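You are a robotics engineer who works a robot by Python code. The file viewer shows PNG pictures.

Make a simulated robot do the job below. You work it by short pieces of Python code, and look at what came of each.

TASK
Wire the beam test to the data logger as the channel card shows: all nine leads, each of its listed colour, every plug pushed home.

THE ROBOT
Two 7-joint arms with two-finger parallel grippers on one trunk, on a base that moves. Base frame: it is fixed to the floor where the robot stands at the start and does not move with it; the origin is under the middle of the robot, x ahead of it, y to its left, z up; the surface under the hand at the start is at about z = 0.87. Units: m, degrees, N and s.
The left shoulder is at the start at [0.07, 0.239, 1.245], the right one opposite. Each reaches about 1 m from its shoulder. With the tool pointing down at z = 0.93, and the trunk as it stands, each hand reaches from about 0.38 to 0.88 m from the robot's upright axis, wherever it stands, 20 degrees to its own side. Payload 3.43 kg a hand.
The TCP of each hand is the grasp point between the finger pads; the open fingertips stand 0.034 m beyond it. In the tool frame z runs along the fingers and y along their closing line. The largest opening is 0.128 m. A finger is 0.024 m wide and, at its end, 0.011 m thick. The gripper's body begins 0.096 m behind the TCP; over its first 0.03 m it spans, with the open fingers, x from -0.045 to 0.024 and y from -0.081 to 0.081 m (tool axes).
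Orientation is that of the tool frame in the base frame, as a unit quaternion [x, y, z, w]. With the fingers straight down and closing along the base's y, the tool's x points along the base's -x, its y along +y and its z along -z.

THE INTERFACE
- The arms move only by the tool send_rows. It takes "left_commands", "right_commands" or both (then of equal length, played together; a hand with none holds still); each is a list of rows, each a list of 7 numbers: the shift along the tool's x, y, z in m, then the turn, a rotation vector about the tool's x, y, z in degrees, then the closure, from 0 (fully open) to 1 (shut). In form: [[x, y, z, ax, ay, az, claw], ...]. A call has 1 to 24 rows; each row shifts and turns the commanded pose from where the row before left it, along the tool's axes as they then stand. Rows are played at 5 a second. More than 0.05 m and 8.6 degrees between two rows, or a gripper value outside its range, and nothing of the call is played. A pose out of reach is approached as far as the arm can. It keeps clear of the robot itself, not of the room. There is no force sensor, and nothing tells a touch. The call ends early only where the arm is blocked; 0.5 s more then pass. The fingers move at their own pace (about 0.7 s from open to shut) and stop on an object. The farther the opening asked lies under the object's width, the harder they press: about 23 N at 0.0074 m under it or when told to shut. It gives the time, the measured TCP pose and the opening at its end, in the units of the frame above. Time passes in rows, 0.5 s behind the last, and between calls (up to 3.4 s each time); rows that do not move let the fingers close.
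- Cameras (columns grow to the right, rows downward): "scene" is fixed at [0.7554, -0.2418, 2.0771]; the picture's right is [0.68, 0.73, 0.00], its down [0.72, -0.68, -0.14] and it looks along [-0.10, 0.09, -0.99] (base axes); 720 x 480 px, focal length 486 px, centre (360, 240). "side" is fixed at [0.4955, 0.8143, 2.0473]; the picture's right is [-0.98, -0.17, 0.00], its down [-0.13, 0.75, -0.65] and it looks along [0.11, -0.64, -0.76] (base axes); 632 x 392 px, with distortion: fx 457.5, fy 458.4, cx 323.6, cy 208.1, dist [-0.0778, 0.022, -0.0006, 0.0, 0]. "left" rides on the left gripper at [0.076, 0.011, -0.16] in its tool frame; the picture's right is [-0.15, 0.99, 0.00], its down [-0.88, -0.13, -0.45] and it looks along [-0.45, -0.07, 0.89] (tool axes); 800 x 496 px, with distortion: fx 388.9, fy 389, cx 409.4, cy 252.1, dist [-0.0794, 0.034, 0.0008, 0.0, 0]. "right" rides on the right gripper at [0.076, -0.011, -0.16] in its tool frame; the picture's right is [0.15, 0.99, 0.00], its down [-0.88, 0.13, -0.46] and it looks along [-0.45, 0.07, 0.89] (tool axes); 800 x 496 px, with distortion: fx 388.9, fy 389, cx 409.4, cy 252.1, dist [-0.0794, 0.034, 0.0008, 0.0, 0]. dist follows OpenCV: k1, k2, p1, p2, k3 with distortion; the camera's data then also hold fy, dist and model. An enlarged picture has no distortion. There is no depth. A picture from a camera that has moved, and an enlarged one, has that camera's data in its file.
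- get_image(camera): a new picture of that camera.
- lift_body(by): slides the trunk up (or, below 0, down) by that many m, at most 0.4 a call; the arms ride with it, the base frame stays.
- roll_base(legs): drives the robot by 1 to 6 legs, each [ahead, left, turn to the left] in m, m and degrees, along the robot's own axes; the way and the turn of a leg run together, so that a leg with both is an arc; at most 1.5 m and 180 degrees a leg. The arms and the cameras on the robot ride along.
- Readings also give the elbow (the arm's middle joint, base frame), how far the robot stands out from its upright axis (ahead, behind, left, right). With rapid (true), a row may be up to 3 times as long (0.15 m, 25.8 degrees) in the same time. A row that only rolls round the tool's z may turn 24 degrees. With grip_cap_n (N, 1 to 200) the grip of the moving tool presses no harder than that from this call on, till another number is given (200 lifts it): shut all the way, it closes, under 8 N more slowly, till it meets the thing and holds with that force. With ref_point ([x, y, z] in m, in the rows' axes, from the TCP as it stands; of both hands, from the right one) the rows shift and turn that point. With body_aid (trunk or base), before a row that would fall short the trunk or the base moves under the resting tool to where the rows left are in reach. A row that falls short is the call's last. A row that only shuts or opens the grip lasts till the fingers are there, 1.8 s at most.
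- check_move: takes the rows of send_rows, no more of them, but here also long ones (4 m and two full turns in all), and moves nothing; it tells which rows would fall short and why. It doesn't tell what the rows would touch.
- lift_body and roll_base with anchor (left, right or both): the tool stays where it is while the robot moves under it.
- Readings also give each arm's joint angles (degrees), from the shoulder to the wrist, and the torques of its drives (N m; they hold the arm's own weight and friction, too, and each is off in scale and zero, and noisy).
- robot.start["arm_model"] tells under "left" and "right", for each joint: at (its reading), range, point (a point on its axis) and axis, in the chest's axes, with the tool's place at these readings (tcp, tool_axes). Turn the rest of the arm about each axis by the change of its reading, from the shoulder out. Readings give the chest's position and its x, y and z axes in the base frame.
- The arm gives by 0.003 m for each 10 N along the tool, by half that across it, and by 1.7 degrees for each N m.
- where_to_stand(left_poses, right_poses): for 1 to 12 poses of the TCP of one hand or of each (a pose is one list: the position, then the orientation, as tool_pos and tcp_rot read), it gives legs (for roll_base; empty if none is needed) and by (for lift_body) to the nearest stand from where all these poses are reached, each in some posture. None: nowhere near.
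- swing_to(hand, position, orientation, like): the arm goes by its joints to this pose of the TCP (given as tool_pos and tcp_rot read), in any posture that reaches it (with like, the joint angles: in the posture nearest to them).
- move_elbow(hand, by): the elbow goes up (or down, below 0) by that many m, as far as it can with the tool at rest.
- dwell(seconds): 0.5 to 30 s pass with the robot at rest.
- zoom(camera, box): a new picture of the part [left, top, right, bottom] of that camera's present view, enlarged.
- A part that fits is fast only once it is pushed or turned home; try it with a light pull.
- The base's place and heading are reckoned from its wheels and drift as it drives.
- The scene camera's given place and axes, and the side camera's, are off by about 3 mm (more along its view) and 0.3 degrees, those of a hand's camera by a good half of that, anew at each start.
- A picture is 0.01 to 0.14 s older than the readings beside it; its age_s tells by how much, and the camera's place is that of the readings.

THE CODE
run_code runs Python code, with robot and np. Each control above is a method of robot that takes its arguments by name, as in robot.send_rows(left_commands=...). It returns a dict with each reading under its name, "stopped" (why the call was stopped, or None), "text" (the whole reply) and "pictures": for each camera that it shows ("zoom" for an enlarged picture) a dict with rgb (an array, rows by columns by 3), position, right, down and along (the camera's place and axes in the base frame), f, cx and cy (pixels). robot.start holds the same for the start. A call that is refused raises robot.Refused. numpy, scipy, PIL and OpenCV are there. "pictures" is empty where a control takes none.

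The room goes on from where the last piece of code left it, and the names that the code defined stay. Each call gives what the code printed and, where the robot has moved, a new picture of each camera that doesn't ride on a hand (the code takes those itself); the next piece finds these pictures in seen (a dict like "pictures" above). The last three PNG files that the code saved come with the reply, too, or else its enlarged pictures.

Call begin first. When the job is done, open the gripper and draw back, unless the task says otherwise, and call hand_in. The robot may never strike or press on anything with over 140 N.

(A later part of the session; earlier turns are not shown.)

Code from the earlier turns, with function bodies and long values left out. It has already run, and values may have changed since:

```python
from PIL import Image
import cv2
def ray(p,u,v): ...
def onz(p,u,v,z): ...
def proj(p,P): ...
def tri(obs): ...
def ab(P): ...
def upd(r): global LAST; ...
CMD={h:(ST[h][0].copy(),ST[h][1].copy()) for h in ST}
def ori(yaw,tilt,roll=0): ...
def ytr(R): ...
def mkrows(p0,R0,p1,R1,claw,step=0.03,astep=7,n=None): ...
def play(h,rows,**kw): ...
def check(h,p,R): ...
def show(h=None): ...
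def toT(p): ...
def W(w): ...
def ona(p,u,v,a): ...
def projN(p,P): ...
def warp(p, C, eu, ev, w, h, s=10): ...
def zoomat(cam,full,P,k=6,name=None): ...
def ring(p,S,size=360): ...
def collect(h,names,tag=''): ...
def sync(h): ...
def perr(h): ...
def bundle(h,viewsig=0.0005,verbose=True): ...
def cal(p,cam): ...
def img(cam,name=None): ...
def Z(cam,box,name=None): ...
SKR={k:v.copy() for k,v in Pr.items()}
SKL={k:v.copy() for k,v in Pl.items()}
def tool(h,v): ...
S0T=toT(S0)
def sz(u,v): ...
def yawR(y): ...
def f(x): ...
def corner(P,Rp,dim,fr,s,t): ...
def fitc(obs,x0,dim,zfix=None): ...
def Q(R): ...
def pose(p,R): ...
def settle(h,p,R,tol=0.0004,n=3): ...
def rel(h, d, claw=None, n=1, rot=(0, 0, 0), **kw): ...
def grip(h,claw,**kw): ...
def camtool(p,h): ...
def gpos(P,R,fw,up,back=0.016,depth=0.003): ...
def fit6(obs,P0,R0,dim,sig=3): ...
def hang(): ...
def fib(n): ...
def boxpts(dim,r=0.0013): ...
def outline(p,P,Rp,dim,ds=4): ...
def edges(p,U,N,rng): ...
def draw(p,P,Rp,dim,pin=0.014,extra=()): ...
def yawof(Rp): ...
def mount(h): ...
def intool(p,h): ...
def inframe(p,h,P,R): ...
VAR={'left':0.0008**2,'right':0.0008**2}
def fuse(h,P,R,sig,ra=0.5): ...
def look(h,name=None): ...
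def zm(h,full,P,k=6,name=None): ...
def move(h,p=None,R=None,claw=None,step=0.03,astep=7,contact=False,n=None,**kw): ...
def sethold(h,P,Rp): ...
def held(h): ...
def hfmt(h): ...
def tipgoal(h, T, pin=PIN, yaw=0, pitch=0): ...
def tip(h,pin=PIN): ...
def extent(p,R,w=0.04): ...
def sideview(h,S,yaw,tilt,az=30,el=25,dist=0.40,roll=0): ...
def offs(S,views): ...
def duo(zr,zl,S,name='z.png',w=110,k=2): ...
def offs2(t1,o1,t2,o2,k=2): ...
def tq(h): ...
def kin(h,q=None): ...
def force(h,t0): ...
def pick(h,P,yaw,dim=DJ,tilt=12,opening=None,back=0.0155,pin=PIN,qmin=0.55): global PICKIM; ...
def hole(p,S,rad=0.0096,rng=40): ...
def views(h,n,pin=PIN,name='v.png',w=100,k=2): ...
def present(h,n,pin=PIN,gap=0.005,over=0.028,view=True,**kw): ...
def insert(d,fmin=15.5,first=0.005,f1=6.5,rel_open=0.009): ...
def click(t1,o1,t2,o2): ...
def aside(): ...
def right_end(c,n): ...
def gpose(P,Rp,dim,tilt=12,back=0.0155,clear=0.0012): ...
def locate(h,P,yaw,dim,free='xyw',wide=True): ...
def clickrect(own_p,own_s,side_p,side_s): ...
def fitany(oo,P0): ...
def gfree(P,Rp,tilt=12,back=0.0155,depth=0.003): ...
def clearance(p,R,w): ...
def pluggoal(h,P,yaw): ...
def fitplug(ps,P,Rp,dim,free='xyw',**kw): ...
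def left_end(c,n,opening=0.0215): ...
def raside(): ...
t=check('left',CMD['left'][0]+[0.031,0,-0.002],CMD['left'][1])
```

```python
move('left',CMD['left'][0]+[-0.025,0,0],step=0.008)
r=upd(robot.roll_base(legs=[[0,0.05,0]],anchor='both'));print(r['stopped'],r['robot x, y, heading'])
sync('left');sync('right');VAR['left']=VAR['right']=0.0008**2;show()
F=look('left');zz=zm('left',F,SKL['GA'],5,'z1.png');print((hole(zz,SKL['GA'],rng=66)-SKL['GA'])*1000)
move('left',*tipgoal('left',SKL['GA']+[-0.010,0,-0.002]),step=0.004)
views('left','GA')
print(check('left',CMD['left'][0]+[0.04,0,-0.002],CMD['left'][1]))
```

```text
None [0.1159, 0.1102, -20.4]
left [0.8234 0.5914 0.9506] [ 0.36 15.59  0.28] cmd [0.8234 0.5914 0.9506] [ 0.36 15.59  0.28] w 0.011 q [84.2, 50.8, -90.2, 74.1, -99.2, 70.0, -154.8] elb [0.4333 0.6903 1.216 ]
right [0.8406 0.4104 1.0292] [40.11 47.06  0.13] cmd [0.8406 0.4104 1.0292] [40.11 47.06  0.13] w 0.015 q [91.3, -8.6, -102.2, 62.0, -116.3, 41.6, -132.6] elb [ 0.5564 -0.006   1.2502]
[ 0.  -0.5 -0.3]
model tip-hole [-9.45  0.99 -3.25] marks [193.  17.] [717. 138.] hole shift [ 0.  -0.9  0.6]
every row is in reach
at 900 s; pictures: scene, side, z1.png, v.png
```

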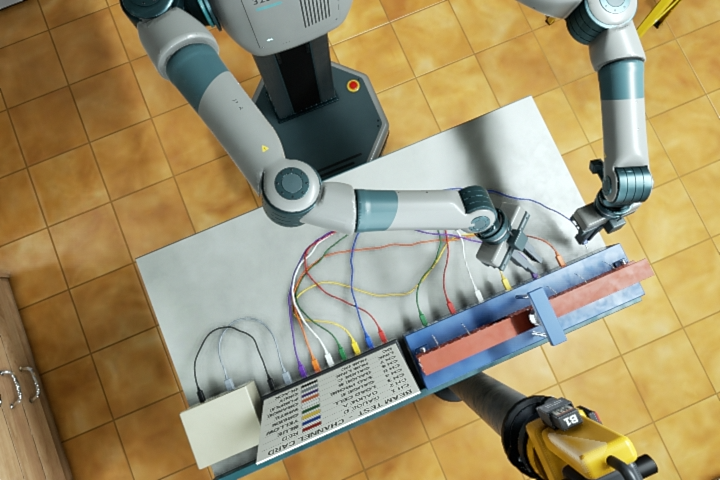

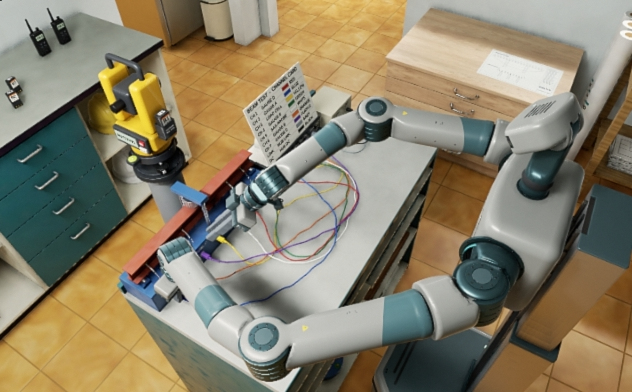

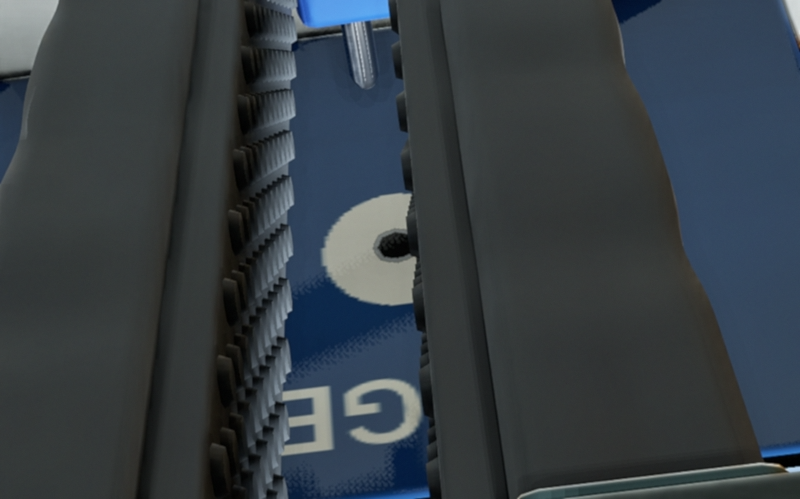

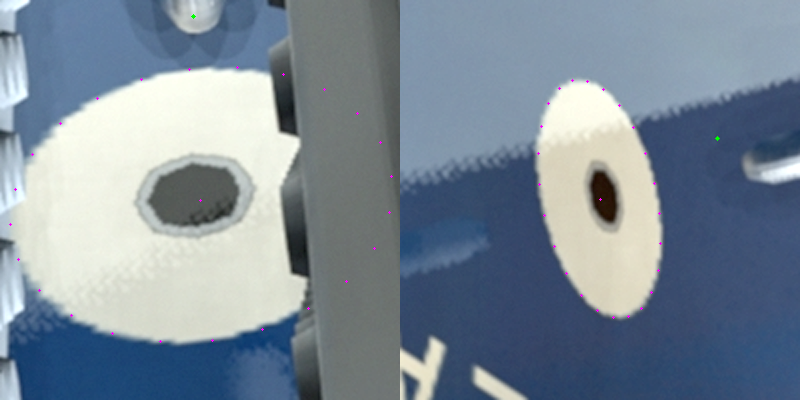

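```python
insert(click((196,27),(195,196),(745,167),(604,197)),fmin=16.5);show('left')
```

```text
tip-hole [-11.27   1.42  -0.22] minus model [-1.83  0.42  3.04] res [-0.  -0.5 -0.4  0.5]
5.0:[1.4, -0.7, 0.3] 10.0:[3.6, 0.2, -0.3] 14.0:[8.4, 0.2, -0.7] 16.0:[8.6, 0.3, -1.7] 18.0:[9.3, 0.2, -1.8] 19.5:[10.6, 0.2, -0.9] 21.0:[15.2, 0.6, -3.1] 22.5:[18.5, 0.3, -3.5]
at rest [ 3.5 -1.3 -1.1]
left [0.8614 0.5911 0.987 ] [-0.17 16.14 -0.14] cmd [0.8613 0.5908 0.9874] [-0.08 16.12 -0.07] w 0.02 q [86.9, 46.1, -88.5, 64.6, -97.1, 72.8, -160.7] elb [0.4577 0.6633 1.2285]
at 911 s; pictures: scene, side, done_GA.png
```

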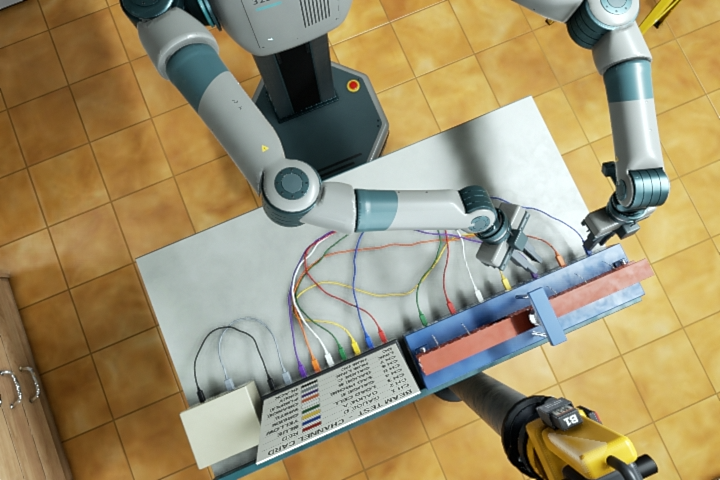

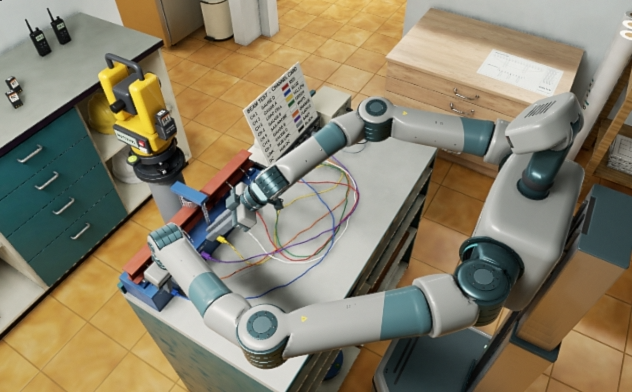

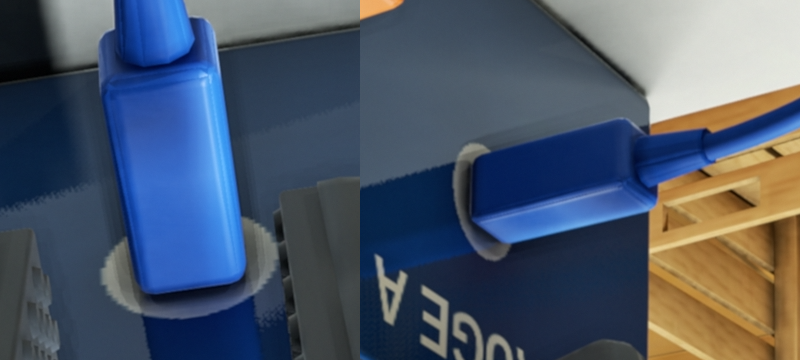

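```python
move('right',CMD['right'][0]+[-0.05,-0.08,0.03])
move('left',CMD['left'][0]+[-0.06,-0.01,0.04])
move('right',[0.74,0.0,1.06],ori(0,35))
move('right',[0.72,-0.14,1.04],ori(0,42),claw=0)
move('left',[0.72,0.38,1.04],ori(0,42),claw=0)
Fr=look('right');Fl=look('left')
a=Z('right',[150,20,700,260]);b=Z('left',[110,20,700,260])
def flip(p,n): Image.fromarray(p['rgb'][::-1,::-1]).save(n)
flip(Fr,'fr.png');flip(Fl,'fl.png')
```

```text
at 922 s; pictures: scene, side, fr.png, fl.png
```

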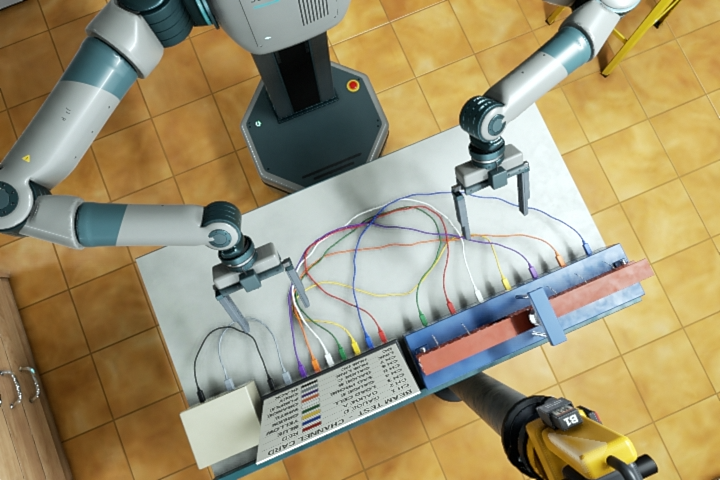

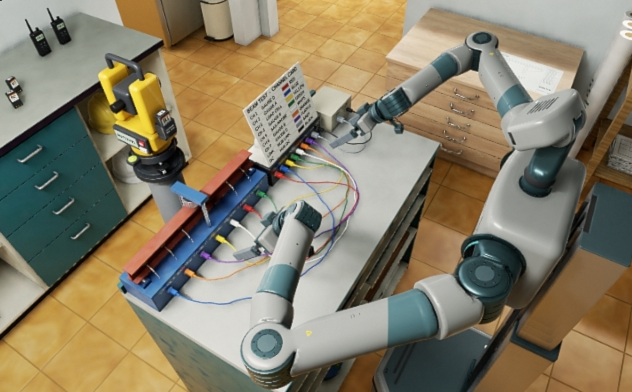

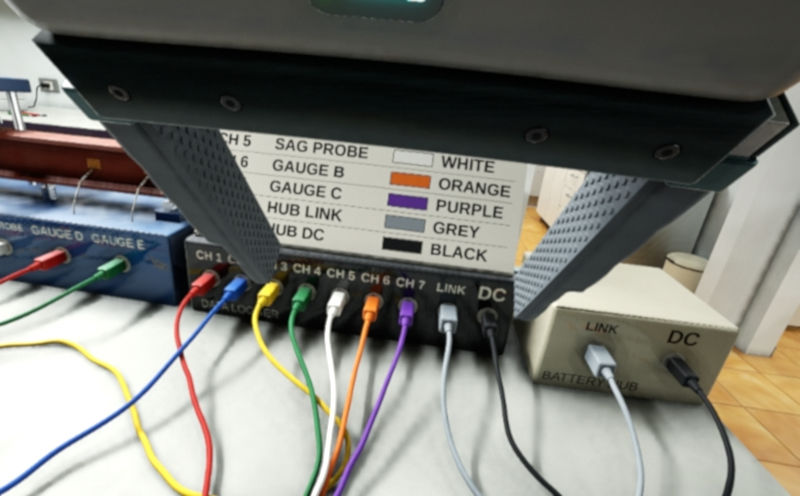

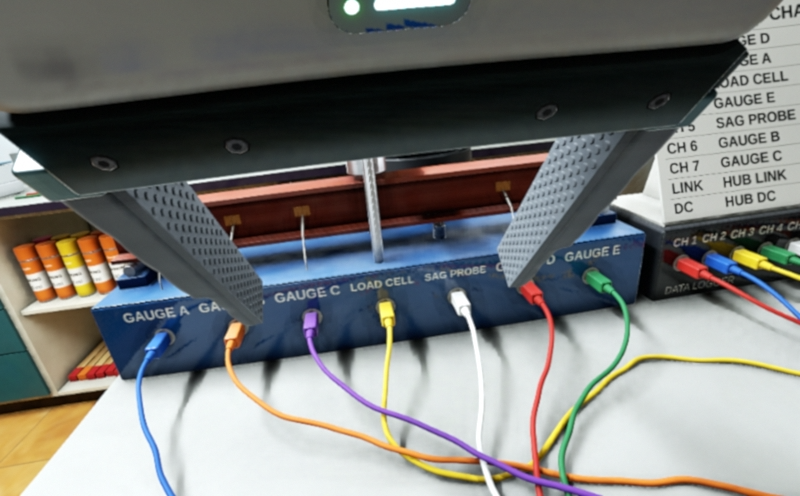

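```python
move('right',[0.58,-0.25,1.17],ori(0,10));move('left',[0.58,0.45,1.17],ori(0,10))
upd(robot.dwell(seconds=5));show()
rows=[]
allS=[(n,SKR[n]) for n in ['CH1','CH2','CH3','CH4','CH5','CH6','CH7','LINK','DC','HLINK','HDC']]+[(n,SKL[n]-[0,0,0.003]) for n in ['GA','GB','GC','LC','SP','GD','GE']]
for n,S in allS:
    zc=zoomat('scene',S0T,S,6)
    im=warp(zc,S+[-0.012,0,0.0055],[0,-1,0],[-1,0,0],130,240,s=4).copy()
    cv2.putText(im,n,(3,14),cv2.FONT_HERSHEY_SIMPLEX,0.5,(255,0,255),1);rows.append(im)
Image.fromarray(np.vstack([np.hstack(rows[:9]),np.hstack(rows[9:])])).save('all.png')
Z('side',[150,110,370,320],'z2.png');None
```

```text
left [0.5815 0.4523 1.1711] [-0.03  9.9   0.02] cmd [0.581  0.452  1.1705] [-0.01 10.    0.01] w 0.1275 q [103.9, 59.8, -79.9, 122.3, -81.1, 100.2, -116.7] elb [0.3721 0.7322 1.3122]
right [ 0.5814 -0.2513  1.1695] [-0.03 10.01  0.04] cmd [ 0.5815 -0.2512  1.1696] [-0.   10.    0.05] w 0.1276 q [119.7, 68.6, -100.0, 119.0, -79.7, 93.8, -129.8] elb [ 0.3052 -0.4879  1.3345]
at 931 s; pictures: scene, side, all.png, z2.png
```

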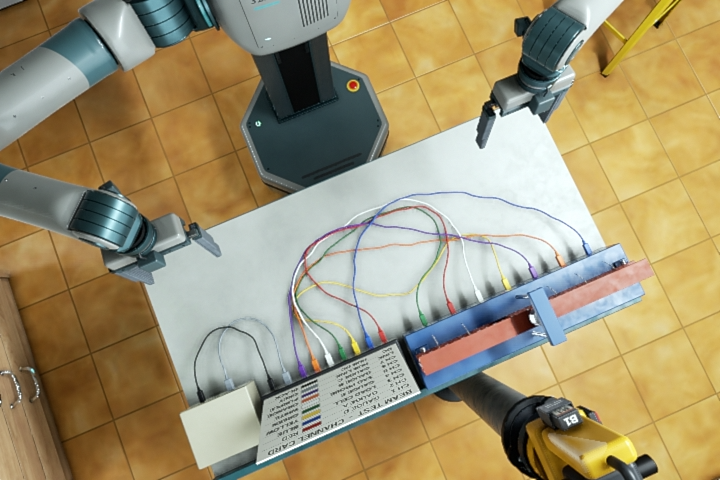

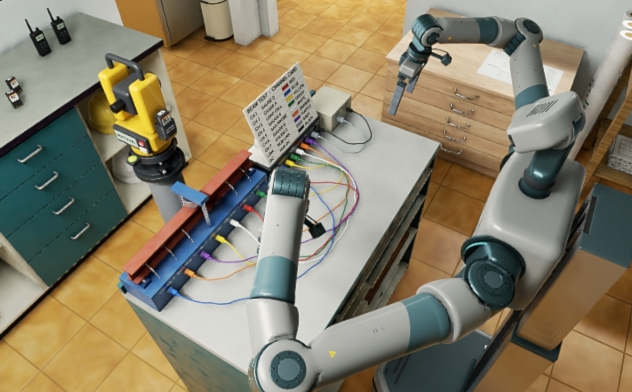

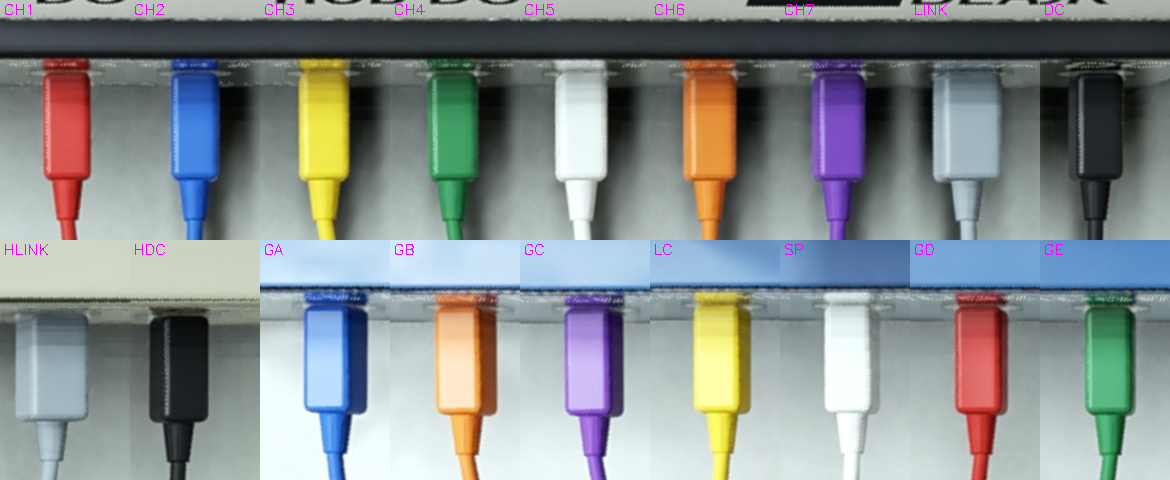

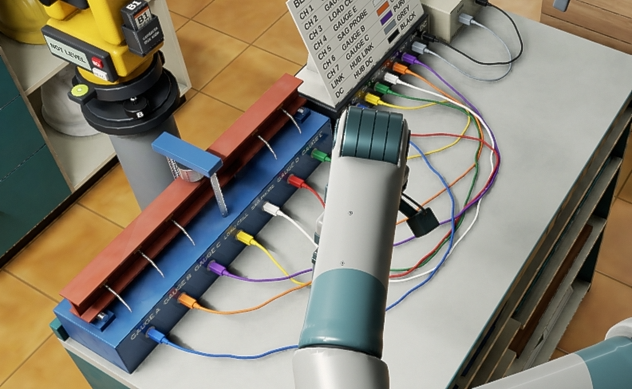

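Request:
hand_in()

```text
Handed in.
```

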